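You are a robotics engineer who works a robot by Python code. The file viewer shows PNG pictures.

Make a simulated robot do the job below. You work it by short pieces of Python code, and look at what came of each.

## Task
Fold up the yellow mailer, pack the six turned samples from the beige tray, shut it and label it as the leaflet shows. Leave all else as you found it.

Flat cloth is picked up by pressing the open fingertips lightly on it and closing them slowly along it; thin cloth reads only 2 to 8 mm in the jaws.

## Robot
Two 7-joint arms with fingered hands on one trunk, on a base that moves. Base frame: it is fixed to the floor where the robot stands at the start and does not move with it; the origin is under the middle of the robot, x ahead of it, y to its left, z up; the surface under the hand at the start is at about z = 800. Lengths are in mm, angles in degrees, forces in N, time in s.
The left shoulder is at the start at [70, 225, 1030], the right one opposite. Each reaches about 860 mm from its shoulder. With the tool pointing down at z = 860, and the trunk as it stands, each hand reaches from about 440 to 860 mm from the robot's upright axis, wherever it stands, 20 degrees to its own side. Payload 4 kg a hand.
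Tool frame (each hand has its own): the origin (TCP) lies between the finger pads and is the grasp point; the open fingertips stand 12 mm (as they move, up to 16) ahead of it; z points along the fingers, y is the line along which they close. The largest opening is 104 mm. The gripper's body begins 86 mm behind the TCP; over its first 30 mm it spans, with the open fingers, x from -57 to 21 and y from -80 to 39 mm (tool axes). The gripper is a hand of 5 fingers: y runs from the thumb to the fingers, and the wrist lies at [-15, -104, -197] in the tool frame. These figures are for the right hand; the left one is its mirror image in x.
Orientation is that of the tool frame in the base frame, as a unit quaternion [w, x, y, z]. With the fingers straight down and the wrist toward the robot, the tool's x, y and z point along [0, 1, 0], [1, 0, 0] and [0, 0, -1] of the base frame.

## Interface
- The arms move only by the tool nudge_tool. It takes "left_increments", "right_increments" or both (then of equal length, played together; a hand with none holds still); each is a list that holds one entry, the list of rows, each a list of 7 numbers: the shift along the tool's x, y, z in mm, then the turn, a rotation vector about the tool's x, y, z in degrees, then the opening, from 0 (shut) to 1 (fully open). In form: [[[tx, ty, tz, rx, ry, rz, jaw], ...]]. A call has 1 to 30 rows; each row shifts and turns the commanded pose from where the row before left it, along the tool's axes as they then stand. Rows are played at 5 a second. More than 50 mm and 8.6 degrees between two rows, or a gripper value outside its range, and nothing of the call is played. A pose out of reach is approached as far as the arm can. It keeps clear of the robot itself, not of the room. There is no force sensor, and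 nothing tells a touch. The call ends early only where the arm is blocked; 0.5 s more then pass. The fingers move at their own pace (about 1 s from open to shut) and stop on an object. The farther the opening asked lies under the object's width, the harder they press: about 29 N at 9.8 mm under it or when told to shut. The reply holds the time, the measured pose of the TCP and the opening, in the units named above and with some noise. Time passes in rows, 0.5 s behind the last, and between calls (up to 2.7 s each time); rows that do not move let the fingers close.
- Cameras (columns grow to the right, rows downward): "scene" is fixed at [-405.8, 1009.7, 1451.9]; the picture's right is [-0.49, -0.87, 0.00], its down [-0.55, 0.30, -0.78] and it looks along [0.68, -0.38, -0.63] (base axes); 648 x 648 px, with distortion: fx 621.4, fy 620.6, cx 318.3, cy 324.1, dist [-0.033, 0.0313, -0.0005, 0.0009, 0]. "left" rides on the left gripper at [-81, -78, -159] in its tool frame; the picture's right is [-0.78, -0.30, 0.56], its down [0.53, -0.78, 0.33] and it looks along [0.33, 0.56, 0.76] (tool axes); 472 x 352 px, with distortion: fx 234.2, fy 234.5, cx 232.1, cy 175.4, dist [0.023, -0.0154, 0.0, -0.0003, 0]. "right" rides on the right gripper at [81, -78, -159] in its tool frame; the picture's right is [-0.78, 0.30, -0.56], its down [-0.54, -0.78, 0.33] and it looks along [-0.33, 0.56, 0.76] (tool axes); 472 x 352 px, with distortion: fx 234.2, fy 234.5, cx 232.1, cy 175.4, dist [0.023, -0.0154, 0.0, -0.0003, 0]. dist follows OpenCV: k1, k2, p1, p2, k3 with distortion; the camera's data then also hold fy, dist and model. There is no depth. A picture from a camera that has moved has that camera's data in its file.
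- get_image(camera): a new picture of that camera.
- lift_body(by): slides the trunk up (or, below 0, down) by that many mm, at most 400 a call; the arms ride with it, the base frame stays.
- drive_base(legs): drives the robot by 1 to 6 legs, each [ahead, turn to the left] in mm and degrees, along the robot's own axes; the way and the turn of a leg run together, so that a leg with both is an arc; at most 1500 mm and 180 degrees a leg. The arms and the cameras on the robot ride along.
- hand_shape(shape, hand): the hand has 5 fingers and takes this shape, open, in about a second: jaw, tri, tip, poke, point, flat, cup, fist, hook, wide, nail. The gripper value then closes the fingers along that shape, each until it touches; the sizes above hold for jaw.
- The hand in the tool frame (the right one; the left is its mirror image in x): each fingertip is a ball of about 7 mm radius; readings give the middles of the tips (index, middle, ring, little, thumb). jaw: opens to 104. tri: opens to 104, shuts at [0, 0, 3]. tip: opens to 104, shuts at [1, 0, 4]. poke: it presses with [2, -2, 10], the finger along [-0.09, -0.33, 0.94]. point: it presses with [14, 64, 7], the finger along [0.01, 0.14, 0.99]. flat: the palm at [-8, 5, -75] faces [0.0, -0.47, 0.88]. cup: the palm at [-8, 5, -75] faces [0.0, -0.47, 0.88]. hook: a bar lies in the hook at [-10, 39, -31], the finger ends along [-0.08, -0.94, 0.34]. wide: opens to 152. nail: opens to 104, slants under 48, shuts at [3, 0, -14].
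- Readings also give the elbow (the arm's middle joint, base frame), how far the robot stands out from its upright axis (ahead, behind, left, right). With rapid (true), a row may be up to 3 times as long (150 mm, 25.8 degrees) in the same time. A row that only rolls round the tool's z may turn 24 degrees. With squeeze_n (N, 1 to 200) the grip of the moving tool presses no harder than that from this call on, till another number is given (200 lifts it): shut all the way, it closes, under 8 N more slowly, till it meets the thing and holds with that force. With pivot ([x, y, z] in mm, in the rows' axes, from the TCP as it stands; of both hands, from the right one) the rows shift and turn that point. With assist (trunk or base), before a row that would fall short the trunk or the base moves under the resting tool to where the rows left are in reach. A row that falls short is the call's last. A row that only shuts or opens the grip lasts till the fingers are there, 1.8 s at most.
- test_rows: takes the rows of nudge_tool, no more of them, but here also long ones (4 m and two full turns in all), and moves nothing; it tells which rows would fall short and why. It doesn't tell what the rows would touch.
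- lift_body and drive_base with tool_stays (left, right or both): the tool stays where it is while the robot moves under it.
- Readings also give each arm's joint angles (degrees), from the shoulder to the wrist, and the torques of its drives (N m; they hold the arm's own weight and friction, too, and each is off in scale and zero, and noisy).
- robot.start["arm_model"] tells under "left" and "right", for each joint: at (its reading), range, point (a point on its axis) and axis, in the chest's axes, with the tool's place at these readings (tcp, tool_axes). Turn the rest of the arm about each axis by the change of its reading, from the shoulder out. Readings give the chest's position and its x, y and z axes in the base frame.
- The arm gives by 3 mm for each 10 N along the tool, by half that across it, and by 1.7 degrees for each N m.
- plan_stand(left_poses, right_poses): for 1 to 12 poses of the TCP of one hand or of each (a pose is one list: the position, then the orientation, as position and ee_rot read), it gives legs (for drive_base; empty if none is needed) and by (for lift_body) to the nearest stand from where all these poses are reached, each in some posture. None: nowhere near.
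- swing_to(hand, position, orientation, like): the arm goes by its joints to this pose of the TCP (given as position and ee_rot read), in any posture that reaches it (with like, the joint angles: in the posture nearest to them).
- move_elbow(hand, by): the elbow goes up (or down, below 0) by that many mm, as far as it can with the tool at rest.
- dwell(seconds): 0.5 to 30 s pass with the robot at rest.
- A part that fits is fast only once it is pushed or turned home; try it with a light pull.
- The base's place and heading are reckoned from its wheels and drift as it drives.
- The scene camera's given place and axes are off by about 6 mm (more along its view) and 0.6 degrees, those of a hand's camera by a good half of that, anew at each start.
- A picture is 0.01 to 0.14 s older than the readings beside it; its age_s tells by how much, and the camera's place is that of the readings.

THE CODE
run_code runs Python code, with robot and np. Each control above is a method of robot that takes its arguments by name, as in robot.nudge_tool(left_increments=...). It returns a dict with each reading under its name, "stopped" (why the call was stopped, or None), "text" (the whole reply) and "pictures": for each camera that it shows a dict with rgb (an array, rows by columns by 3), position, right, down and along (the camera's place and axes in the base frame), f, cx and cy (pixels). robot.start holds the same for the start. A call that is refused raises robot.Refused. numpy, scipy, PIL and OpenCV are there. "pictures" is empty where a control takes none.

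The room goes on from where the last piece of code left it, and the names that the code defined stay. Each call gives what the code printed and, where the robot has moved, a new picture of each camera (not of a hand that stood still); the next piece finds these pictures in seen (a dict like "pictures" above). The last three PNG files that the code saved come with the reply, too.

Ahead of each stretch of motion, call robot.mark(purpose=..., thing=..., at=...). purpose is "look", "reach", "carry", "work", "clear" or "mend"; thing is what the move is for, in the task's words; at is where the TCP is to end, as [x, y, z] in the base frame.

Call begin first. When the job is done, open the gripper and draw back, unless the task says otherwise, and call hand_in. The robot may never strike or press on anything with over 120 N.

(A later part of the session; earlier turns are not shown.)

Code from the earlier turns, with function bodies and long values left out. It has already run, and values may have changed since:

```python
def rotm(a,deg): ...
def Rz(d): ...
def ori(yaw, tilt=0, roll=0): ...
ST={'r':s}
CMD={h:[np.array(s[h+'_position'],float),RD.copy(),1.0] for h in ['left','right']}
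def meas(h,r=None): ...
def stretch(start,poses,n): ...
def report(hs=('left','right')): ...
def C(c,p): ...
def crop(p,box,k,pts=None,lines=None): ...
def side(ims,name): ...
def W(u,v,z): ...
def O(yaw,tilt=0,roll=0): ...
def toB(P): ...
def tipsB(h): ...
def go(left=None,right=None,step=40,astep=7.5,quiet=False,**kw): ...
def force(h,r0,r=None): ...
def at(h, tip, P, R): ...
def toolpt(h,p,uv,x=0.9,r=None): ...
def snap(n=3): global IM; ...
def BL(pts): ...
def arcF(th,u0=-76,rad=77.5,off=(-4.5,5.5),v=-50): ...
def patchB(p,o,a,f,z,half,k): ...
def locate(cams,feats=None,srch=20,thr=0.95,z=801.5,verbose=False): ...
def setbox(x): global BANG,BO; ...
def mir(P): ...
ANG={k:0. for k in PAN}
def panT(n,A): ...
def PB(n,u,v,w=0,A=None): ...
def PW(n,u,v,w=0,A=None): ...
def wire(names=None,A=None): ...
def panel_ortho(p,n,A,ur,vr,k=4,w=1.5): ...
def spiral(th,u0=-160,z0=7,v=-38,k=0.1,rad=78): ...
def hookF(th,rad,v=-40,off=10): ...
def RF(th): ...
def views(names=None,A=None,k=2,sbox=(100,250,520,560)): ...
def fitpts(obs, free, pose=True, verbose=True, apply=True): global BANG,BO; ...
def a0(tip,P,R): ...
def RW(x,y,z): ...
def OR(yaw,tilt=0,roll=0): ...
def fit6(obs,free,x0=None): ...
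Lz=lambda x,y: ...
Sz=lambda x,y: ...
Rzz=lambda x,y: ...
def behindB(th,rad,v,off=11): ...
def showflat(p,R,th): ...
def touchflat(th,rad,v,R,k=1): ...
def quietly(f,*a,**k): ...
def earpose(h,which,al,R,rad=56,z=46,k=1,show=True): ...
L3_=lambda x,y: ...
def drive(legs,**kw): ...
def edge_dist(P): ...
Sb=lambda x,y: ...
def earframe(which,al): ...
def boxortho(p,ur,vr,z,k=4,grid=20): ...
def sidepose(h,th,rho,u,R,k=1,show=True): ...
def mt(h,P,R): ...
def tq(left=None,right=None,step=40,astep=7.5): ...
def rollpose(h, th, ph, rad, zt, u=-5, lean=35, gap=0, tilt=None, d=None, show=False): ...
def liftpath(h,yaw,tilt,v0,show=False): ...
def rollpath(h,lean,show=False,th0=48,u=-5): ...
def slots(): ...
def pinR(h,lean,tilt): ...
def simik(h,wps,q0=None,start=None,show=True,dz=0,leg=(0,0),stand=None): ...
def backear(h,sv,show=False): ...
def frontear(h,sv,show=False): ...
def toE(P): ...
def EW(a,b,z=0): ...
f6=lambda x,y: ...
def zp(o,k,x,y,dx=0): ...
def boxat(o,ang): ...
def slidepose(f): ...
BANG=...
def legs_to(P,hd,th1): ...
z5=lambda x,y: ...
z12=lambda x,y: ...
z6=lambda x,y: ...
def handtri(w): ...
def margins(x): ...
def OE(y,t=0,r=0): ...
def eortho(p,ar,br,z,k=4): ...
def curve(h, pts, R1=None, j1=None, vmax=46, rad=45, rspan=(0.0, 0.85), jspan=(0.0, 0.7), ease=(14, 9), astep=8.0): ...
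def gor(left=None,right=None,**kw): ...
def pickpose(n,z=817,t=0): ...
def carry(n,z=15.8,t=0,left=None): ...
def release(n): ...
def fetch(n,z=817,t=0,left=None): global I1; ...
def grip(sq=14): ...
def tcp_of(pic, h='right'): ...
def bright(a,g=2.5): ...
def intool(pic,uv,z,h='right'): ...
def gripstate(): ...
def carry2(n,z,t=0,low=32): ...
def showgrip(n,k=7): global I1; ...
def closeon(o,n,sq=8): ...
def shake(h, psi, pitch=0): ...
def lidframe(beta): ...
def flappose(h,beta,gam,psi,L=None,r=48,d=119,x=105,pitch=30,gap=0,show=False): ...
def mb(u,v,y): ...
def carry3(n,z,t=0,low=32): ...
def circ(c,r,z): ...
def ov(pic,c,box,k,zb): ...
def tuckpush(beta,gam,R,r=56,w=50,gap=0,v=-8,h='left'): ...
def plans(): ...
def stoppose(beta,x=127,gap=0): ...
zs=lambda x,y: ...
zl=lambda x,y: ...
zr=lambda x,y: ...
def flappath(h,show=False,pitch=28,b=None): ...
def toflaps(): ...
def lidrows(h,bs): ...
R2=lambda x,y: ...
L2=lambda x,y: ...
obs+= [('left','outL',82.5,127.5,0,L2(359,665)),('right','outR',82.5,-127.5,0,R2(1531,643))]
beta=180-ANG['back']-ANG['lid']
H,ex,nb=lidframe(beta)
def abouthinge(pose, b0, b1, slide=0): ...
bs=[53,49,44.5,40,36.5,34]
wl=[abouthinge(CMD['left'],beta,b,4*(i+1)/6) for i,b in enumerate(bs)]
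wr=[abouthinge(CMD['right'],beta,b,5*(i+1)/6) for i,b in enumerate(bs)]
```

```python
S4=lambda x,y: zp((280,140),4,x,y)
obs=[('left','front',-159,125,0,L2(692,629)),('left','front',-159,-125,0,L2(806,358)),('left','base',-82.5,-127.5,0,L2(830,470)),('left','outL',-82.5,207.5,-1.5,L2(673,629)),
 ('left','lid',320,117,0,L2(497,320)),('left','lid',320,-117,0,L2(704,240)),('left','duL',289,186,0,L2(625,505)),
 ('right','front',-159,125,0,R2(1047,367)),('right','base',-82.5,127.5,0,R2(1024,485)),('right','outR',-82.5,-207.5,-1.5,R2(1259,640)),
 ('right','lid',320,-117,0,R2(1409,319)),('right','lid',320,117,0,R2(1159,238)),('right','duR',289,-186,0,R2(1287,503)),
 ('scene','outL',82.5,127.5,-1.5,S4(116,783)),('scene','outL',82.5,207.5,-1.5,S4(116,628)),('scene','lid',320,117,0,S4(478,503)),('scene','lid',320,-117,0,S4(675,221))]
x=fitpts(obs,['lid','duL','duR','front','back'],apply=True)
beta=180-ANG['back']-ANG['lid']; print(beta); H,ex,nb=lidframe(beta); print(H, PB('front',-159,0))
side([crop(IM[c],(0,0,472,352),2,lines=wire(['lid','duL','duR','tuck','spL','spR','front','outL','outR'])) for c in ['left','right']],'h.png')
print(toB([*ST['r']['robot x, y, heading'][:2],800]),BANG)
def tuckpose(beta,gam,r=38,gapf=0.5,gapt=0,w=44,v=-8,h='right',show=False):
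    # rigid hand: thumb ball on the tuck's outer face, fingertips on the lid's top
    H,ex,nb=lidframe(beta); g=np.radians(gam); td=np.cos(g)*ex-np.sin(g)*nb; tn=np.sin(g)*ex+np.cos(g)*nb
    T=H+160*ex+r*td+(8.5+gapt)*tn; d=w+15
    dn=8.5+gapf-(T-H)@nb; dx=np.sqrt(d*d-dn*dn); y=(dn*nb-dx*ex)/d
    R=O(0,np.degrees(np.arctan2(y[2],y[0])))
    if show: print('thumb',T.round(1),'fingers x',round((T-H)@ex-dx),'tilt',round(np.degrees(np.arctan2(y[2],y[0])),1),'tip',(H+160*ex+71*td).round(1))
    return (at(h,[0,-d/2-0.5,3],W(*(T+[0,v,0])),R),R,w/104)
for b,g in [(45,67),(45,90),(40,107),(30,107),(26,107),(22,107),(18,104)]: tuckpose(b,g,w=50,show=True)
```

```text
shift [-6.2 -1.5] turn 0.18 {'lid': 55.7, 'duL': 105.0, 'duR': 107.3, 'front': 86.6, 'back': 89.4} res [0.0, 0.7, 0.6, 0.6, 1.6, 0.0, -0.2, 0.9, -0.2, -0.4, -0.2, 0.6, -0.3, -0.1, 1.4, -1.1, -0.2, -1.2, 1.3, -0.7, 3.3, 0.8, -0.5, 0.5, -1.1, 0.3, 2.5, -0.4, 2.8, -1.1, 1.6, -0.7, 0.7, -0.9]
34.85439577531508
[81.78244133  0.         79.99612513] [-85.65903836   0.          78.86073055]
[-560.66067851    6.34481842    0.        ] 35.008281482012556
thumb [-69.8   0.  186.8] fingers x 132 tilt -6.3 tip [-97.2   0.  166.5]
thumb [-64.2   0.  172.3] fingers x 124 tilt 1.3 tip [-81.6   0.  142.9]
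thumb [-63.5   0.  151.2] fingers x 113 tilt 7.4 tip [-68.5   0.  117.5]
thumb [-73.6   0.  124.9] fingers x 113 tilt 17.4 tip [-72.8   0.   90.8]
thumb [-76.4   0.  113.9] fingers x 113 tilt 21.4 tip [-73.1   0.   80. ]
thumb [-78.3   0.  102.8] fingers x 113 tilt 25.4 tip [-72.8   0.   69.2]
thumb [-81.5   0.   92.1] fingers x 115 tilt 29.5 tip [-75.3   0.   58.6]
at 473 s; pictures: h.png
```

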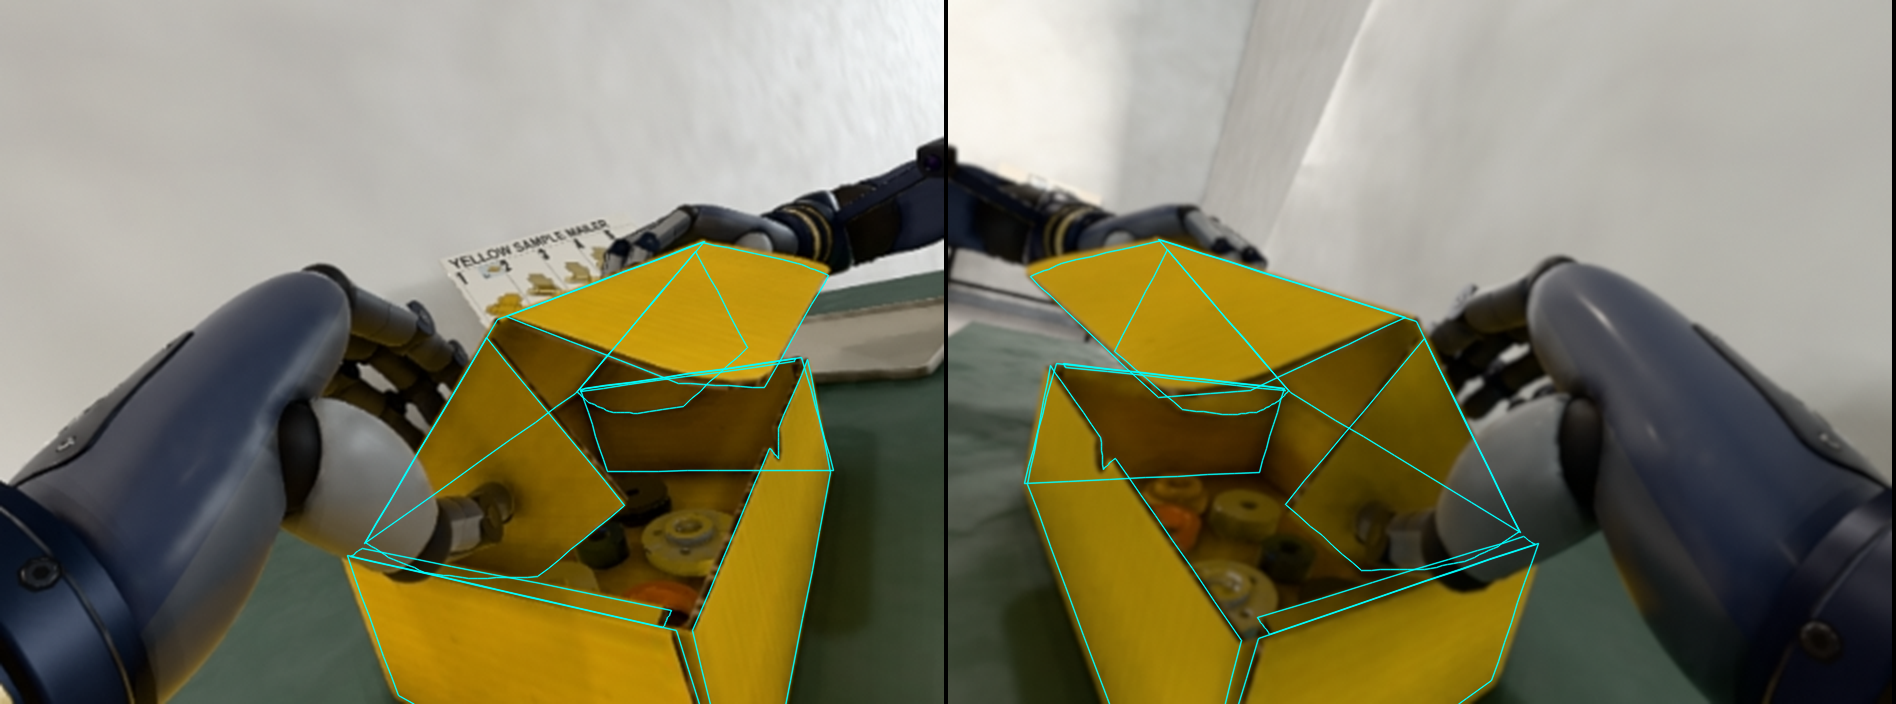

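```python
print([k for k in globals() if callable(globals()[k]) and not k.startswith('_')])
CAPL=[((-6,59,3),7,(-8,64,-18),9),((-8,64,-18),9,(-10,62,-42),10),((-10,62,-42),10,(-13,35,-75),11),((0,-60,2),7,(0,-58,-25),10),((0,-58,-25),10,(-3,-50,-60),14),((-3,-50,-60),14,(-3,-40,-90),22),((-81,-78,-159),24,(-10,-78,-150),12)]
def boxgap(p,R,beta,caps=CAPL):
    H,ex,nb=lidframe(beta); out=[]
    for a,ra,b,rb in caps:
        g=[]
        for t in np.linspace(0,1,9):
            P=toB(p+R@(np.array(a)*(1-t)+np.array(b)*t)); r=ra*(1-t)+rb*t
            d=np.maximum(np.abs(P-[0,0,41])-[83.3,129,41],0); q=P-H
            dl=np.linalg.norm([q@ex-np.clip(q@ex,0,160),max(abs(P[1])-118,0),max(q@nb-1.5,0)])
            g.append(min(np.linalg.norm(d),dl)-r)
        out.append(round(min(g),1))
    return out
for lean in (-12,-8,8,12):
  for tilt in (15,):
    R=O(-90,tilt,lean); p=W(103,20,48)
    print(lean,tilt,'wr',toB(p+R@[15,-104,-197]).round(),boxgap(p,R,35),boxgap(p,R,52))
print(toB(np.array(ST['r']['chest position'])))
```

```text
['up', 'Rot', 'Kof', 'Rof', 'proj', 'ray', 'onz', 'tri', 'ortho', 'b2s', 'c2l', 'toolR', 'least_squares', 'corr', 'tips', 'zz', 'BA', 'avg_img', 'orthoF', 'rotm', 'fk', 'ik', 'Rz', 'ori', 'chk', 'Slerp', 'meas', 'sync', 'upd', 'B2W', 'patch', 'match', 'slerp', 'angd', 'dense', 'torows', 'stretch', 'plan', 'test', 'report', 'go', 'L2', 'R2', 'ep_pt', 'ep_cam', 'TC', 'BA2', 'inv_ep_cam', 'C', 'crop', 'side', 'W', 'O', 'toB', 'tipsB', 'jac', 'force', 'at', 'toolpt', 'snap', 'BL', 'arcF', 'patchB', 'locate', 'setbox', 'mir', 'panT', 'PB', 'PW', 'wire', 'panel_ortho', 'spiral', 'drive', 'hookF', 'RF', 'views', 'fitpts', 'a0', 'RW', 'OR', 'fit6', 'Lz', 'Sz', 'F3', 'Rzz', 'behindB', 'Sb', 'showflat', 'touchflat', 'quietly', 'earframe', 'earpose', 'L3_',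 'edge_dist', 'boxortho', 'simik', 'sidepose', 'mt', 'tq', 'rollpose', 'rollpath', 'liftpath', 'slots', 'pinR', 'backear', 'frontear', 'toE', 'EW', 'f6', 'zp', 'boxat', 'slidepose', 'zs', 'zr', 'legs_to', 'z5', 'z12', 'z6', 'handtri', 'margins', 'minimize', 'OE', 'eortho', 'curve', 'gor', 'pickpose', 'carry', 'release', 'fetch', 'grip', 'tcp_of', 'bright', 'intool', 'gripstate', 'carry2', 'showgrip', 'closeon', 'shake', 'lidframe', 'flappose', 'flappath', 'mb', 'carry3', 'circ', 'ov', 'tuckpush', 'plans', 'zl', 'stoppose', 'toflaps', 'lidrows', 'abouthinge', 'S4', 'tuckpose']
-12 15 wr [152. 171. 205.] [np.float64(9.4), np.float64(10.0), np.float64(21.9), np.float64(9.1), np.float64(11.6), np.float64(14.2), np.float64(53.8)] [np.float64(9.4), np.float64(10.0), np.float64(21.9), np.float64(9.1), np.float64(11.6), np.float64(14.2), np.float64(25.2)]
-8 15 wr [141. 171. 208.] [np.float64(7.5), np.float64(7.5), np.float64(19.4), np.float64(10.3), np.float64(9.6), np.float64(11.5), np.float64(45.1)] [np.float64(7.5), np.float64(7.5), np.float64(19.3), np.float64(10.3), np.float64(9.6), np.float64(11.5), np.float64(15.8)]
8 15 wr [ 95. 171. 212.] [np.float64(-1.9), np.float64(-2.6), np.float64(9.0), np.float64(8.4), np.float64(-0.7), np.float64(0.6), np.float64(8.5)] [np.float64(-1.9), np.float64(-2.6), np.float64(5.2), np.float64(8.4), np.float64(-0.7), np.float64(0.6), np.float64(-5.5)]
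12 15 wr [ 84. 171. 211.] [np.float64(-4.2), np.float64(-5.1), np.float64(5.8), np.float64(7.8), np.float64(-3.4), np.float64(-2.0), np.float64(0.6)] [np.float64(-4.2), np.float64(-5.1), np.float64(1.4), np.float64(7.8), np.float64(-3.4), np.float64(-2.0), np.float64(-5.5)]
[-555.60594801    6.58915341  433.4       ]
at 473 s; pictures: none, as the robot has not moved
```

```python
RS=O(-90,20,7); pS=W(104,25,49)
print(np.round(boxgap(pS,RS,35),1),np.round(boxgap(pS,RS,52),1),toB(pS+RS@[-6,59,3]).round(1),toB(pS+RS@[0,-60,2]).round(1))
def totuck(b=50):
    pL,RL,jL=CMD['left']; pR,RR,jR=CMD['right']
    wl=curve('left',[pL+RL@[0,-12,-62],W(75,185,165),W(128,70,110),W(120,25,52),pS],RS,1.0,rspan=(0.15,0.8),jspan=(0.0,0.5),rad=40,ease=(10,7))
    pT,RT,jT=tuckpose(b,67,r=40,gapf=16,gapt=14,w=40,v=-5)
    wr=curve('right',[pR+RR@[0,-10,-55],W(-75,-165,235),pT+RT@[0,-8,-38],pT],RT,jT,rspan=(0.15,0.85),jspan=(0.3,0.8),rad=45,ease=(10,10))
    n=max(len(wl),len(wr)); return stretch(CMD['left'],wl,n),stretch(CMD['right'],wr,n)
wl,wr=totuck()
print(tq(left=wl,right=wr,step=49.5,astep=8.5))
def tipsat(h,w):
    p,R,j=w; s=-1 if h=='left' else 1; a=j*52+7
    return toB(np.array([p+R@[6*s,a,3],p+R@[-42*s,a,-14],p+R@[0,-a-1,2.5]]))
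for a,b in zip(wl,wr): print(tipsat('left',a).round().astype(int).tolist(),min(boxgap(a[0],a[1],52)),'|',tipsat('right',b).round().astype(int).tolist())
simik('left',wl[2::3]+wl[-1:]);simik('right',wr[2::3]+wr[-1:]+[tuckpose(22,105,r=40,w=40,v=-5)])
```

```text
[ 0.1  0.2 14.2 10.3  0.1  0.1 17.5] [ 0.1  0.2  9.6 10.3  0.1  0.1 10.7] [ 95.9 -31.5  65.5] [106.7  80.7  26.8]
(12, ['right hand would fall short: row 7, 8, 9, 10, 11 (row 7: joint 3, 5 at its end (1 is at the shoulder); short by 8.0 mm and 2.0 degrees; another posture of the arm reaches the last pose; with assist the robot looks for a place from which the rows are in reach)'])
[[1, 93, 159], [39, 126, 155], [-26, 126, 101]] -3.6 | [[-9, -92, 153], [27, -128, 148], [-34, -118, 101]]
[[-2, 105, 169], [37, 138, 166], [-33, 144, 104]] -3.9 | [[-13, -104, 158], [22, -141, 153], [-40, -130, 107]]
[[0, 125, 183], [41, 156, 183], [-30, 176, 113]] 0.9 | [[-19, -121, 169], [11, -162, 165], [-51, -147, 121]]
[[38, 138, 193], [80, 166, 198], [10, 202, 121]] 35.3 | [[-32, -138, 197], [-7, -182, 195], [-68, -163, 152]]
[[80, 132, 194], [124, 156, 202], [57, 210, 121]] 64.0 | [[-45, -143, 229], [-24, -190, 229], [-85, -167, 188]]
[[102, 91, 177], [147, 112, 189], [84, 184, 105]] 53.0 | [[-51, -123, 253], [-36, -171, 256], [-94, -144, 217]]
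[[116, 49, 154], [161, 67, 169], [106, 150, 90]] 24.8 | [[-48, -88, 258], [-38, -137, 263], [-93, -106, 226]]
[[123, 11, 124], [169, 24, 142], [121, 116, 69]] 26.6 | [[-44, -52, 261], [-39, -102, 270], [-91, -67, 233]]
[[117, -14, 94], [163, -5, 114], [123, 96, 48]] 22.8 | [[-38, -17, 262], [-39, -67, 274], [-88, -28, 238]]
[[110, -26, 75], [156, -20, 96], [121, 86, 36]] 16.1 | [[-28, -1, 252], [-34, -49, 267], [-79, -7, 230]]
[[103, -31, 67], [148, -25, 89], [114, 81, 28]] 7.0 | [[-20, 1, 240], [-26, -47, 256], [-71, -5, 220]]
[[96, -31, 65], [142, -26, 87], [107, 81, 26]] 0.1 | [[-15, 1, 234], [-22, -47, 249], [-66, -5, 213]]
tcp [-13.0, 154.0, 149.0] e 0.0 q [17, 29, -9, 85, 113, -64, -67] elb [-380.0, 386.0, 161.0] wr [-72.0, 365.0, 191.0] sw 498
tcp [96.0, 139.0, 143.0] e 0.0 q [47, 19, -18, 50, 100, -78, -81] elb [-243.0, 335.0, 234.0] wr [68.0, 341.0, 236.0] sw 598
tcp [123.0, 42.0, 74.0] e 0.1 q [64, 2, -28, 13, 89, -74, -104] elb [-180.0, 231.0, 307.0] wr [116.0, 215.0, 215.0] sw 640
tcp [104.0, 25.0, 49.0] e 0.0 q [58, 3, -32, 26, 87, -72, -99] elb [-198.0, 238.0, 271.0] wr [101.0, 191.0, 199.0] sw 633
tcp [104.0, 25.0, 49.0] e 0.0 q [58, 3, -32, 26, 88, -72, -99] elb [-198.0, 238.0, 271.0] wr [101.0, 191.0, 199.0] sw 633
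tcp [-33.0, -138.0, 146.0] e 0.0 q [3, 31, -8, 102, 108, -40, -56] elb [-451.0, -387.0, 151.0] wr [-148.0, -327.0, 183.0] sw 434
tcp [-72.0, -137.0, 237.0] e 0.0 q [2, 36, -7, 136, 40, -49, 17] elb [-456.0, -411.0, 166.0] wr [-232.0, -266.0, 325.0] sw 280
tcp [-63.0, -26.0, 253.0] e 0.0 q [26, 9, -40, 133, -10, -94, 36] elb [-327.0, -256.0, 146.0] wr [-239.0, -75.0, 382.0] sw 290
tcp [-41.0, -5.0, 226.0] e 0.0 q [28, 1, -44, 123, -21, -97, 37] elb [-320.0, -212.0, 147.0] wr [-214.0, -20.0, 367.0] sw 343
tcp [-41.0, -5.0, 226.0] e 0.0 q [27, 1, -43, 123, -22, -97, 36] elb [-323.0, -208.0, 146.0] wr [-214.0, -20.0, 367.0] sw 343
tcp [-61.0, -5.0, 123.0] e 0.0 q [7, 12, -53, 115, -55, -64, 63] elb [-435.0, -271.0, 111.0] wr [-272.0, -20.0, 196.0] sw 376
at 473 s; pictures: scene
```

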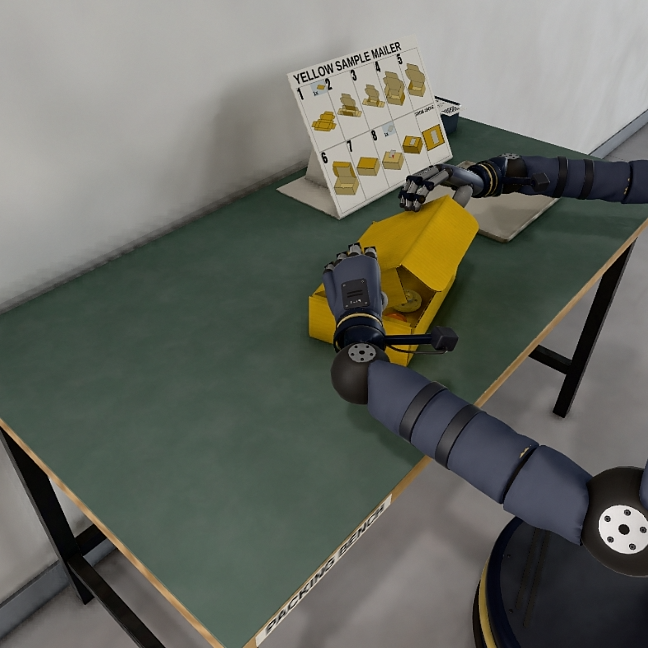

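```python
print([j['range'] for j in robot.start['arm_model']['right']['joints']] if isinstance(robot.start['arm_model']['right'],dict) and 'joints' in robot.start['arm_model']['right'] else robot.start['arm_model']['right'])
print(tq(left=wl,step=49.5,astep=8.5))
def tuckpose(beta,gam,r=40,gapf=0.5,gapt=0,w=40,v=-5,yaw=0,h='right',show=False):
    # rigid hand: thumb ball on the tuck's outer face, index tip on the lid's top
    H,ex,nb=lidframe(beta); g=np.radians(gam); td=np.cos(g)*ex-np.sin(g)*nb; tn=np.sin(g)*ex+np.cos(g)*nb
    T=H+160*ex+r*td+(8.5+gapt)*tn+[0,v,0]; d=w+15
    ts=np.linspace(-20,80,501); e=[(T+ori(yaw,t)@[6,d,1]-H)@nb-8.5-gapf for t in ts]; t=ts[np.argmin(np.abs(e))]
    R=O(yaw,t)
    if show: print('thumb',T.round(1),'index x',round((T+ori(yaw,t)@[6,d,1]-H)@ex),'tilt',round(t,1),'tip',(H+160*ex+71*td).round(1))
    return (at(h,[0,-d/2-0.5,3],W(*T),R),R,w/104)
pR,RR,jR=CMD['right']
for b in (50,42,35):
  for yaw in (0,15,30):
    for w in (40,32):
        pT,RT,jT=tuckpose(b,67,gapf=8 if b>35 else 1,gapt=10,w=w,yaw=yaw,v=-20,show=True)
        wr=curve('right',[pR+RR@[0,-10,-55],W(-75,-165,toB(pT)[2]+12),pT+RT@[0,-4,-32],pT],RT,jT,rspan=(0.15,0.85),jspan=(0.3,0.8),rad=45,ease=(10,10))
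        print(b,yaw,w,tq(right=wr+[tuckpose(35,105,w=w,yaw=yaw,v=-20),tuckpose(22,105,w=w,yaw=yaw,v=-20)],step=49.5,astep=8.5))
```

```text
{'at': [86.15, 8.02, -70.18, 114.67, 55.14, -115.17, 91.31], 'range': [[-66.0, 170.0], [-23.0, 147.0], [-147.0, 147.0], [2.0, 144.0], [-164.0, 164.0], [-115.0, 115.0], [-172.0, 172.0]], 'point': [[69.9, -155.3, 0.0], [69.9, -225.3, 0.0], [167.7, -239.1, -6.6], [399.0, -252.7, -15.3], [391.2, -157.7, 18.7], [333.7, 33.0, 87.7], [366.8, 33.0, 43.8]], 'axis': [[0.0, -1.0, -0.0003], [-0.067, 0.0003, -0.9978], [0.988, -0.1396, -0.0664], [0.0158, -0.3359, 0.9418], [-0.2726, 0.9047, 0.3273], [0.7984, 0.0229, 0.6017], [0.6019, 0.0002, -0.7986]], 'slides': [False, False, False, False, False, False, False], 'tcp': [438.2, 48.1, -109.5], 'tool_axes': [[-0.0001, 1.0, 0.0002], [1.0, 0.0001, 0.0001], [0.0001, 0.0002, -1.0]]}
(12, ['every row is in reach'])
thumb [-64.7 -20.  208.6] index x 163 tilt 8.0 tip [-89.    0.  181.8]
50 0 40 (18, ['every row is in reach'])
thumb [-64.7 -20.  208.6] index x 202 tilt 52.6 tip [-89.    0.  181.8]
50 0 32 (16, ['every row is in reach'])
thumb [-64.7 -20.  208.6] index x 221 tilt 70.8 tip [-89.    0.  181.8]
50 15 40 (18, ['every row is in reach'])
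thumb [-64.7 -20.  208.6] index x 195 tilt 42.2 tip [-89.    0.  181.8]
50 15 32 (15, ['every row is in reach'])
thumb [-64.7 -20.  208.6] index x 186 tilt 27.4 tip [-89.    0.  181.8]
50 30 40 (20, ['every row is in reach'])
thumb [-64.7 -20.  208.6] index x 201 tilt 45.4 tip [-89.    0.  181.8]
50 30 32 (15, ['every row is in reach'])
thumb [-81.2 -20.  186.9] index x 163 tilt 16.0 tip [-101.5    0.   157.1]
42 0 40 (17, ['right hand would fall short: row 8, 9, 10, 11 (row 8: joint 3, 5 at its end (1 is at the shoulder); short by 20.0 mm and 5.0 degrees; another posture of the arm reaches the last pose; with assist the robot looks for a place from which the rows are in reach)'])
thumb [-81.2 -20.  186.9] index x 202 tilt 60.6 tip [-101.5    0.   157.1]
42 0 32 (16, ['every row is in reach'])
thumb [-81.2 -20.  186.9] index x 222 tilt 79.6 tip [-101.5    0.   157.1]
42 15 40 (19, ["right hand would fall short: row 11 (row 11: the arm would meet the robot's body; short by 4.0 mm and 0.0 degrees; another posture of the arm reaches the last pose; with assist the robot looks for a place from which the rows are in reach)"])
thumb [-81.2 -20.  186.9] index x 195 tilt 50.2 tip [-101.5    0.   157.1]
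42 15 32 (13, ['every row is in reach'])
thumb [-81.2 -20.  186.9] index x 183 tilt 31.2 tip [-101.5    0.   157.1]
42 30 40 (18, ['right hand would fall short: row 8, 9 (row 8: joint 3, 5 at its end (1 is at the shoulder); short by 8.0 mm and 2.0 degrees; another posture of the arm reaches the last pose; with assist the robot looks for a place from which the rows are in reach)'])
thumb [-81.2 -20.  186.9] index x 201 tilt 53.2 tip [-101.5    0.   157.1]
42 30 32 (13, ['every row is in reach'])
thumb [-93.  -20.  166.3] index x 154 tilt 11.4 tip [-109.5    0.   134.1]
35 0 40 (18, ['right hand would fall short: row 8, 9, 10, 11 (row 8: joint 3, 5 at its end (1 is at the shoulder); short by 19.0 mm and 6.0 degrees; another posture of the arm reaches the last pose; with assist the robot looks for a place from which the rows are in reach)'])
thumb [-93.  -20.  166.3] index x 166 tilt 22.4 tip [-109.5    0.   134.1]
35 0 32 (18, ['right hand would fall short: row 8, 9, 10, 11 (row 8: joint 5 at its end (1 is at the shoulder); short by 25.0 mm and 6.0 degrees; another posture of the arm reaches the last pose; with assist the robot looks for a place from which the rows are in reach)'])
thumb [-93.  -20.  166.3] index x 159 tilt 14.2 tip [-109.5    0.   134.1]
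35 15 40 (16, ['every row is in reach'])
thumb [-93.  -20.  166.3] index x 172 tilt 26.4 tip [-109.5    0.   134.1]
35 15 32 (16, ['right hand would fall short: row 7, 8, 9 (row 7: joint 3, 5 at its end (1 is at the shoulder); short by 13.0 mm and 2.0 degrees; another posture of the arm reaches the last pose; with assist the robot looks for a place from which the rows are in reach)'])
thumb [-93.  -20.  166.3] index x 169 tilt 20.6 tip [-109.5    0.   134.1]
35 30 40 (20, ['every row is in reach'])
thumb [-93.  -20.  166.3] index x 182 tilt 35.0 tip [-109.5    0.   134.1]
35 30 32 (15, ['right hand would fall short: row 9 (row 9: joint 5 at its end (1 is at the shoulder); short by 4.0 mm and 1.0 degrees; another posture of the arm reaches the last pose; with assist the robot looks for a place from which the rows are in reach)'])
at 473 s; pictures: scene
```

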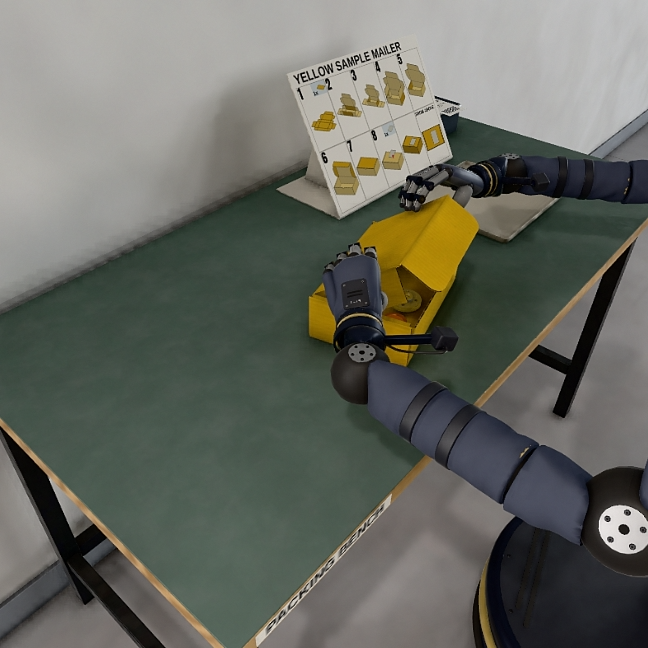

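```python
def lidoff(pose,beta,dx,dn):
    H,ex,nb=lidframe(beta); return (pose[0]+Rz(BANG)@(dx*ex+dn*nb),pose[1],pose[2])
YW=15; VT=-15
def tp(b,g=105,**k): return tuckpose(b,g,w=40,yaw=YW,v=VT,**k)
tp(50,show=True);tp(26,show=True);tp(20,show=True)
pT,RT,jT=lidoff(tp(48),48,42,30); print(toB(pT))
for rs in [(0.1,0.6),(0.1,0.7),(0.15,0.75),(0.15,0.85)]:
  for via in [(-50,-175,205),(-75,-165,225),(-40,-190,190)]:
        wr=curve('right',[pR+RR@[0,-10,-55],W(*via),pT],RT,jT,rspan=rs,jspan=(0.3,0.8),rad=50,ease=(10,12))
        print(rs,via,len(wr),tq(right=wr+[lidoff(tp(48),48,32,18),tp(45),tp(35),tp(22)],step=49.5,astep=8.5))
```

```text
thumb [-51.  -15.  174.7] index x 143 tilt 23.2 tip [-61.8   0.  144.4]
thumb [-78.  -15.  112.5] index x 140 tilt 43.4 tip [-75.6   0.   80.4]
thumb [-80.5 -15.   95.6] index x 139 tilt 48.4 tip [-74.8   0.   64. ]
[-50.39397339 -12.42557518 247.61294269]
(0.1, 0.6) (-50, -175, 205) 13 (22, ['right hand would fall short: row 19 (row 19: joint 5 at its end (1 is at the shoulder); short by 11.0 mm and 7.0 degrees; another posture of the arm reaches the last pose; with assist the robot looks for a place from which the rows are in reach)'])
(0.1, 0.6) (-75, -165, 225) 13 (22, ['right hand would fall short: row 19 (row 19: joint 5 at its end (1 is at the shoulder); short by 11.0 mm and 7.0 degrees; another posture of the arm reaches the last pose; with assist the robot looks for a place from which the rows are in reach)'])
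(0.1, 0.6) (-40, -190, 190) 13 (22, ['right hand would fall short: row 19 (row 19: joint 5 at its end (1 is at the shoulder); short by 11.0 mm and 7.0 degrees; another posture of the arm reaches the last pose; with assist the robot looks for a place from which the rows are in reach)'])
(0.1, 0.7) (-50, -175, 205) 11 (20, ['right hand would fall short: row 17 (row 17: joint 5 at its end (1 is at the shoulder); short by 11.0 mm and 7.0 degrees; another posture of the arm reaches the last pose; with assist the robot looks for a place from which the rows are in reach)'])
(0.1, 0.7) (-75, -165, 225) 11 (20, ['right hand would fall short: row 17 (row 17: joint 5 at its end (1 is at the shoulder); short by 11.0 mm and 7.0 degrees; another posture of the arm reaches the last pose; with assist the robot looks for a place from which the rows are in reach)'])
(0.1, 0.7) (-40, -190, 190) 11 (20, ['right hand would fall short: row 17 (row 17: joint 5 at its end (1 is at the shoulder); short by 11.0 mm and 7.0 degrees; another posture of the arm reaches the last pose; with assist the robot looks for a place from which the rows are in reach)'])
(0.15, 0.75) (-50, -175, 205) 11 (20, ['right hand would fall short: row 17 (row 17: joint 5 at its end (1 is at the shoulder); short by 11.0 mm and 7.0 degrees; another posture of the arm reaches the last pose; with assist the robot looks for a place from which the rows are in reach)'])
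(0.15, 0.75) (-75, -165, 225) 11 (20, ['right hand would fall short: row 17 (row 17: joint 5 at its end (1 is at the shoulder); short by 11.0 mm and 7.0 degrees; another posture of the arm reaches the last pose; with assist the robot looks for a place from which the rows are in reach)'])
(0.15, 0.75) (-40, -190, 190) 11 (20, ['right hand would fall short: row 17 (row 17: joint 5 at its end (1 is at the shoulder); short by 11.0 mm and 7.0 degrees; another posture of the arm reaches the last pose; with assist the robot looks for a place from which the rows are in reach)'])
(0.15, 0.85) (-50, -175, 205) 10 (19, ['right hand would fall short: row 16 (row 16: joint 5 at its end (1 is at the shoulder); short by 12.0 mm and 7.0 degrees; another posture of the arm reaches the last pose; with assist the robot looks for a place from which the rows are in reach)'])
(0.15, 0.85) (-75, -165, 225) 10 (19, ['right hand would fall short: row 16 (row 16: joint 5 at its end (1 is at the shoulder); short by 11.0 mm and 7.0 degrees; another posture of the arm reaches the last pose; with assist the robot looks for a place from which the rows are in reach)'])
(0.15, 0.85) (-40, -190, 190) 10 (19, ['right hand would fall short: row 16 (row 16: joint 5 at its end (1 is at the shoulder); short by 12.0 mm and 7.0 degrees; another posture of the arm reaches the last pose; with assist the robot looks for a place from which the rows are in reach)'])
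at 473 s; pictures: scene
```

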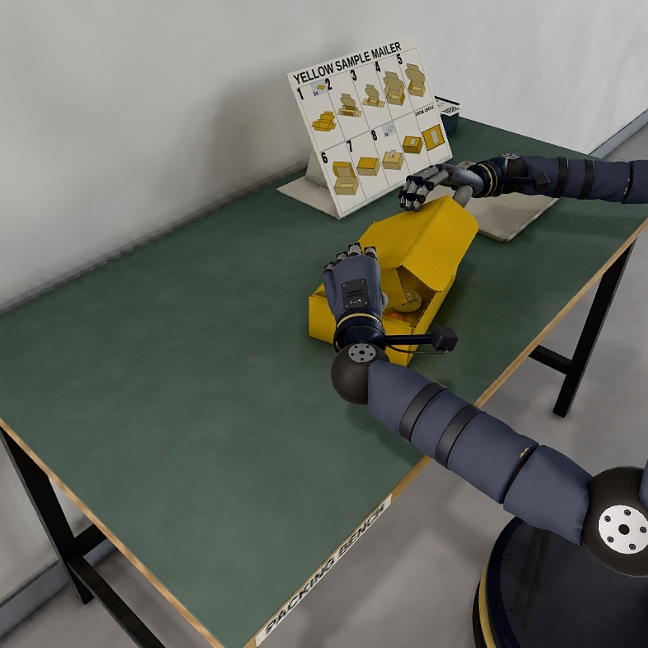

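```python
for YW,WT,VT in [(0,48,-10),(10,50,-10),(0,54,0),(-10,50,-10)]:
  def tp(b,g=105,**k): return tuckpose(b,g,w=WT,yaw=YW,v=VT,**k)
  tp(48,show=True);tp(20,show=True)
  pT,RT,jT=lidoff(tp(48),48,45,28)
  for rs in [(0.1,0.6),(0.1,0.75)]:
    for via in [(-50,-175,205)]:
        wr=curve('right',[pR+RR@[0,-10,-55],W(*via),pT],RT,jT,rspan=rs,jspan=(0.3,0.8),rad=50,ease=(10,12))
        e=tp(19); e2=(W(-62,VT,100),e[1],0.8)
        print(YW,WT,rs,via,len(wr),tq(right=wr+[lidoff(tp(48),48,32,18),tp(45),tp(35),tp(19),e2],step=49.5,astep=8.5))
```

```text
thumb [-54.2 -10.  170. ] index x 119 tilt 5.2 tip [-63.9   0.  139.4]
thumb [-80.5 -10.   95.6] index x 119 tilt 33.2 tip [-74.8   0.   64. ]
0 48 (0.1, 0.6) (-50, -175, 205) 19 (26, ['every row is in reach'])
0 48 (0.1, 0.75) (-50, -175, 205) 15 (22, ['every row is in reach'])
thumb [-54.2 -10.  170. ] index x 119 tilt 5.0 tip [-63.9   0.  139.4]
thumb [-80.5 -10.   95.6] index x 119 tilt 31.8 tip [-74.8   0.   64. ]
10 50 (0.1, 0.6) (-50, -175, 205) 17 (24, ['every row is in reach'])
10 50 (0.1, 0.75) (-50, -175, 205) 14 (21, ['every row is in reach'])
thumb [-54.2   0.  170. ] index x 110 tilt -1.0 tip [-63.9   0.  139.4]
thumb [-80.5   0.   95.6] index x 110 tilt 27.0 tip [-74.8   0.   64. ]
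0 54 (0.1, 0.6) (-50, -175, 205) 20 (27, ['every row is in reach'])
0 54 (0.1, 0.75) (-50, -175, 205) 15 (22, ['every row is in reach'])
thumb [-54.2 -10.  170. ] index x 116 tilt 2.8 tip [-63.9   0.  139.4]
thumb [-80.5 -10.   95.6] index x 116 tilt 30.8 tip [-74.8   0.   64. ]
-10 50 (0.1, 0.6) (-50, -175, 205) 21 (28, ['every row is in reach'])
-10 50 (0.1, 0.75) (-50, -175, 205) 16 (23, ['every row is in reach'])
at 473 s; pictures: scene
```

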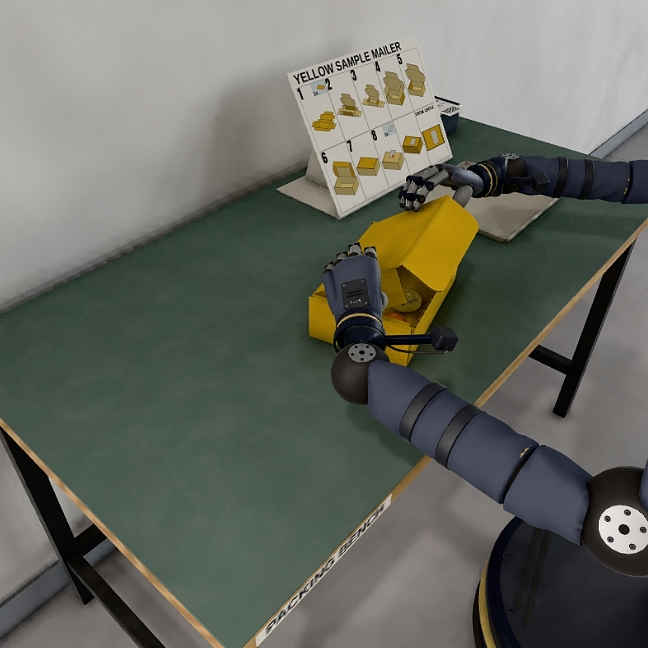

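```python
YW,WT,VT=10,50,-10
def tp(b,g=105,**k): return tuckpose(b,g,w=WT,yaw=YW,v=VT,**k)
def lidgap(P,beta,gam=67):
    H,ex,nb=lidframe(beta); g=np.radians(gam); td=np.cos(g)*ex-np.sin(g)*nb; q=P-H; dv=max(abs(P[1])-118,0)
    d1=np.linalg.norm([q@ex-np.clip(q@ex,0,160),dv,max(q@nb,0)+min(q@nb+69,0)])
    q2=q-160*ex; r=np.clip(q2@td,0,71); e=q2-r*td; d2=np.linalg.norm([e[0],e[2],dv]); return min(d1,d2)-8.5
def totuck():
    pL,RL,jL=CMD['left']; pR,RR,jR=CMD['right']
    wl=curve('left',[pL+RL@[0,-8,-66],W(70,190,170),W(124,70,110),W(118,25,52),pS],RS,1.0,rspan=(0.15,0.8),jspan=(0.0,0.5),rad=40,ease=(10,5))
    pT,RT,jT=lidoff(tp(50),50,45,30)
    wr=curve('right',[pR+RR@[0,-6,-62],W(-55,-180,235),W(*(toB(pT)+[-8,-50,12])),pT],RT,jT,rspan=(0.12,0.78),jspan=(0.3,0.8),rad=50,ease=(10,12))
    n=max(len(wl),len(wr)); return stretch(CMD['left'],wl,n),stretch(CMD['right'],wr,n)
wl,wr=totuck()
print(tq(left=wl,right=wr,step=49.5,astep=8.5))
for a,b in zip(wl,wr):
    print(toB(a[0]).round(),[round(min(lidgap(P,bb) for P in tipsat('left',a))) for bb in (35,55)],'|',tipsat('right',b).round().astype(int).tolist(),[round(min(lidgap(P,bb) for P in tipsat('right',b))) for bb in (35,45,55)])
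```

```text
(14, ['every row is in reach'])
[-10. 112. 131.] [-2, -8] | [[-8, -90, 153], [28, -126, 147], [-33, -116, 101]] [-8, -8, -8]
[-13. 124. 138.] [13, -8] | [[-10, -99, 157], [25, -136, 151], [-37, -125, 106]] [-1, -8, -8]
[-14. 145. 149.] [27, -7] | [[-13, -112, 163], [19, -152, 159], [-45, -141, 117]] [5, -8, -8]
[  9. 167. 160.] [52, 15] | [[-18, -131, 179], [10, -173, 177], [-56, -161, 138]] [19, 5, 5]
[ 46. 178. 164.] [77, 44] | [[-23, -145, 200], [2, -189, 200], [-65, -175, 164]] [38, 20, 18]
[ 76. 163. 157.] [77, 58] | [[-27, -151, 224], [-5, -197, 226], [-74, -181, 193]] [58, 37, 28]
[ 96. 132. 141.] [53, 52] | [[-25, -137, 244], [-7, -185, 248], [-77, -166, 218]] [64, 46, 32]
[110.  99. 123.] [27, 27] | [[-19, -111, 247], [-4, -159, 254], [-74, -138, 227]] [56, 43, 27]
[119.  68. 101.] [26, 26] | [[-13, -85, 246], [0, -133, 257], [-71, -109, 232]] [56, 42, 25]
[120.  46.  79.] [32, 32] | [[-6, -59, 244], [3, -107, 258], [-67, -80, 236]] [58, 44, 25]
[118.  34.  63.] [20, 20] | [[-1, -33, 240], [7, -80, 257], [-63, -50, 237]] [58, 44, 22]
[113.  27.  54.] [17, 17] | [[3, -12, 237], [10, -59, 254], [-60, -29, 233]] [54, 40, 20]
[108.  25.  50.] [14, 14] | [[5, 0, 234], [12, -47, 251], [-58, -17, 231]] [51, 36, 19]
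[104.  25.  49.] [11, 12] | [[6, 7, 232], [13, -40, 249], [-57, -10, 229]] [49, 34, 18]
at 473 s; pictures: scene
```

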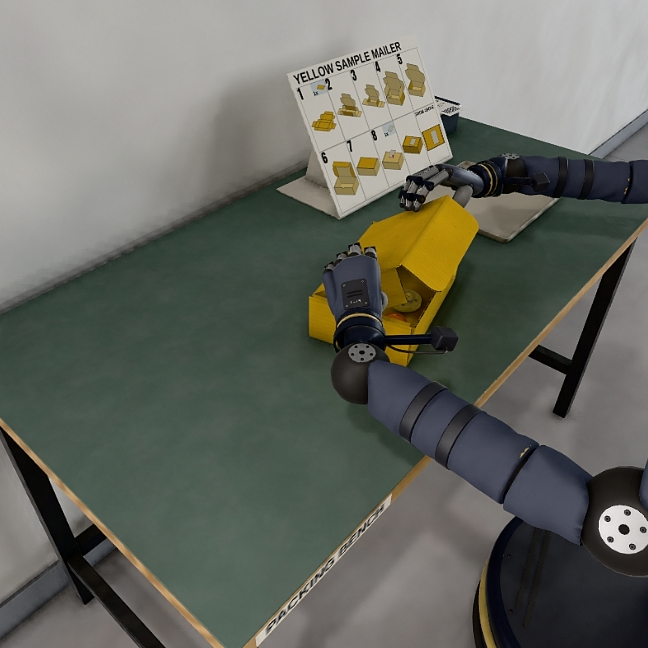

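```python
robot.mark(purpose='reach',thing='tuck flap of the mailer lid (left hand steadies the box from behind)',at=wr[-1][0].round(1).tolist())
gor(left=wl,right=wr)
snap(3)
ANG.update(lid=180-ANG['back']-50,duL=91,duR=91)
side([crop(IM['scene'],(280,140,490,370),4,lines=wire(['lid','tuck','front','spL','spR','outL']))],'s.png')
side([crop(IM[c],(0,0,472,352),2,lines=wire(['lid','duL','duR','tuck','spL','spR','front','back'])) for c in ['left','right']],'h.png')
print(tipsB('left').round(1),tipsB('right').round(1))
```

```text
left box [102.2  25.6  48.3] err [-1.8  0.6 -0.7] [ 0.1 -0.1  0.1] w 103.8 q [60, 5, -45, 25, 100, -69, -99] tq [19.16, -0.88, 3.84, 5.43, 1.21, -0.17, 0.01]
right box [-23.2  -5.9 234.5] err [ 1.5 -1.6  1.2] [0.1 0.  0.2] w 49.6 q [62, 20, -60, 111, 33, -98, 58] tq [14.97, -0.73, 8.03, 2.26, -0.57, 0.44, -0.23]
[[ 94.  -29.7  64.4]
 [110.4 -31.6  65.5]
 [126.8 -31.3  72.1]
 [140.1 -19.7  88. ]
 [105.4  79.9  26.5]] [[  7.5   5.4 231.5]
 [ 10.7 -10.8 232.3]
 [ 14.3 -26.5 236. ]
 [ 16.5 -42.1 248.1]
 [-55.7 -11.5 230.1]]
at 477 s; pictures: scene, right, left, s.png, h.png
```

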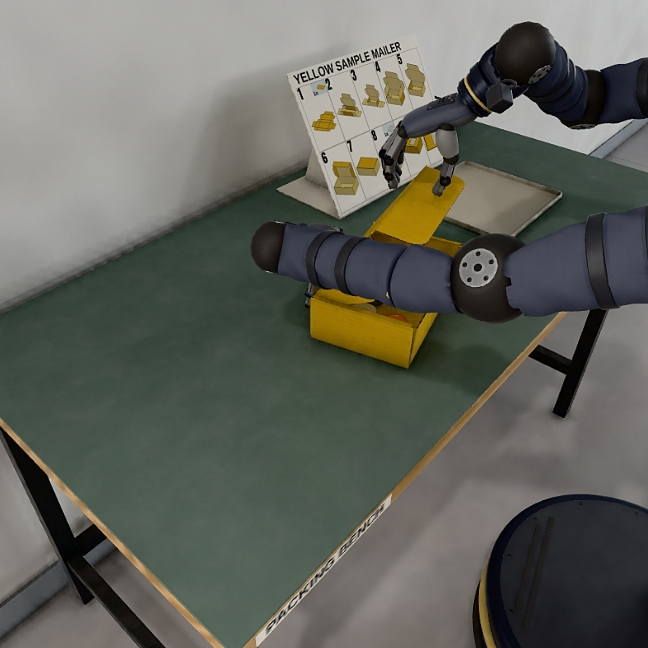

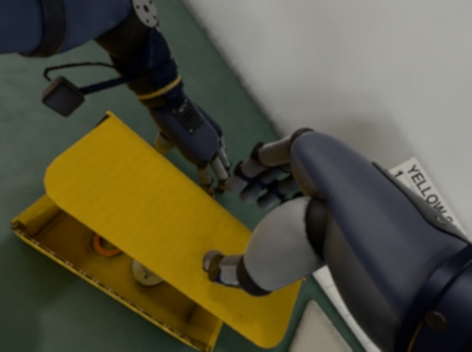

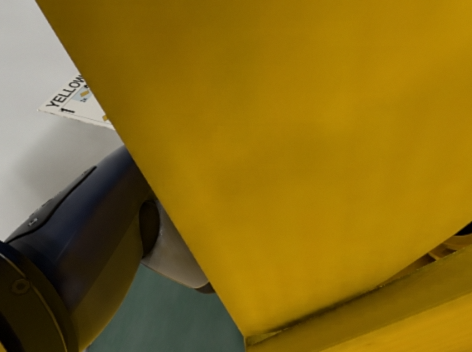

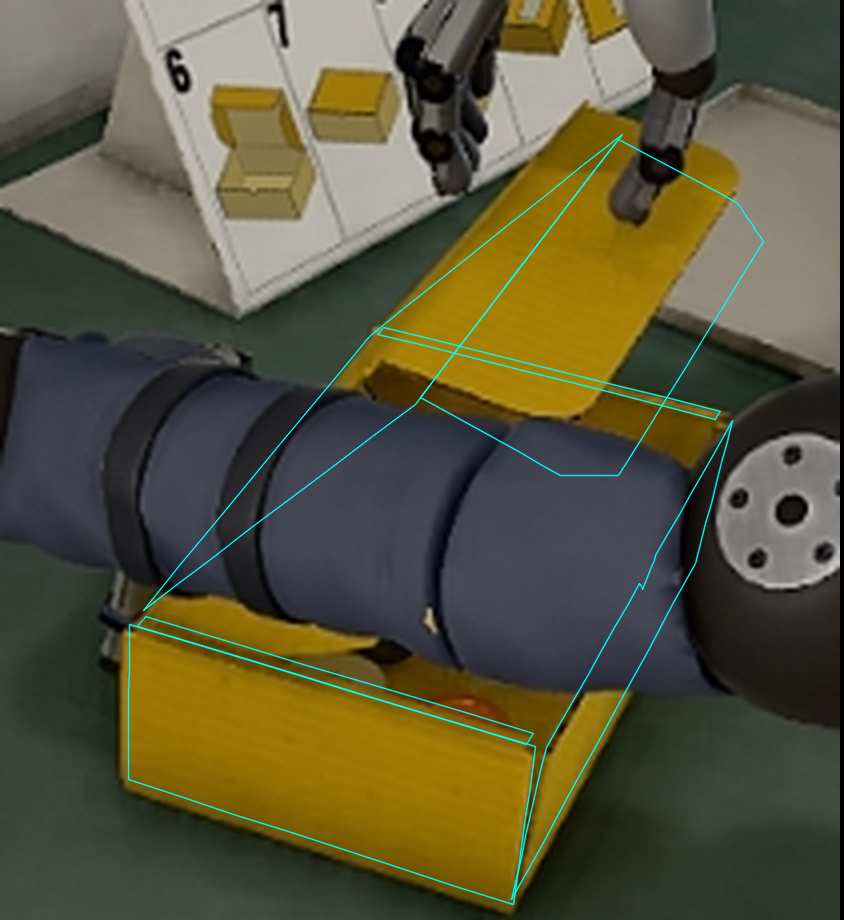

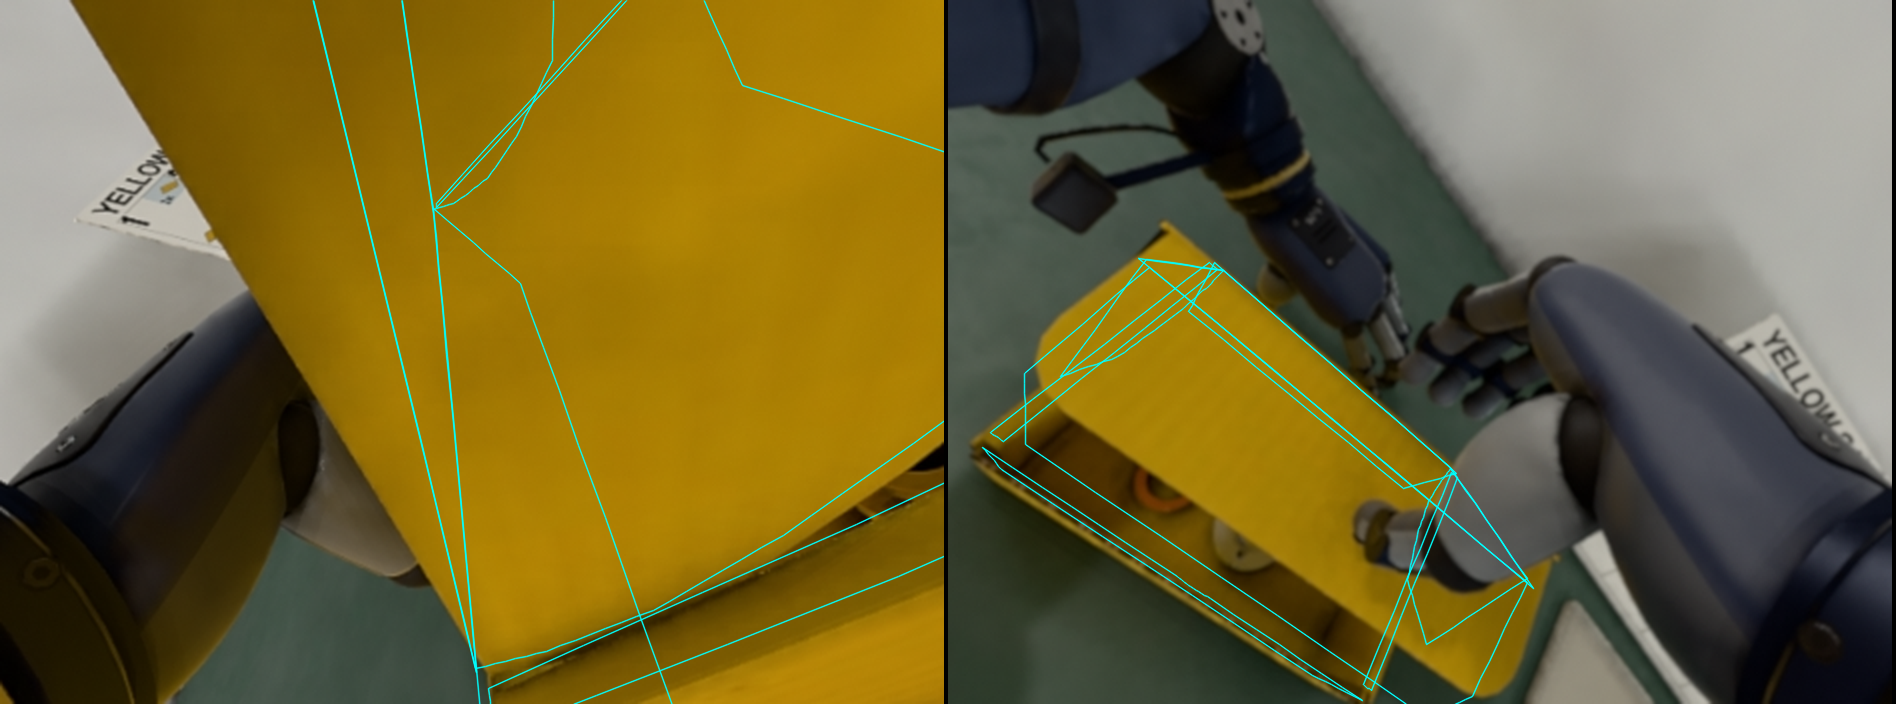

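```python
obs=[('right','lid',320,117,0,R2(1165,224)),('right','lid',320,-117,0,R2(1557,558)),('right','front',-159,125,0,R2(973,457)),
 ('scene','lid',320,-117,0,S4(586,102)),('scene','outL',-82.5,127.5,-1.5,S4(513,911)),('scene','outL',82.5,127.5,-1.5,S4(123,785)),
 ('left','lid',160,117,0,L2(482,665)),('right','tuck',392,50,0,R2(1143,464))]
x=fitpts(obs[:-1],['lid'],apply=True)
beta=180-ANG['back']-ANG['lid']; print(beta)
side([crop(IM['scene'],(280,140,490,370),4,lines=wire(['lid','tuck','front','spL','spR','outL']))],'s.png')
side([crop(IM[c],(0,0,472,352),2,lines=wire(['lid','duL','duR','tuck','spL','spR','front','back'])) for c in ['left','right']],'h.png')
print(tipsB('left').round(1),tipsB('right').round(1)); print(np.round(boxgap(*meas('left'),beta),1))
```

```text
shift [-2.  0.] turn 0.16 {'lid': 33.6} res [2.2, 0.1, 0.2, 1.2, 2.3, -3.2, 1.6, -0.4, 1.1, -0.7, 2.0, -0.4, 1.2, 2.1]
56.98238588056088
[[ 95.9 -30.   64.4]
 [112.3 -32.   65.5]
 [128.7 -31.7  72.1]
 [142.  -20.2  88. ]
 [107.6  79.6  26.5]] [[  9.5   5.3 231.5]
 [ 12.6 -10.9 232.3]
 [ 16.2 -26.6 236. ]
 [ 18.4 -42.2 248.1]
 [-53.8 -11.3 230.1]]
[-0.  -0.   7.5 10.6  0.2  0.2 10.9]
at 477 s; pictures: s.png, h.png
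```

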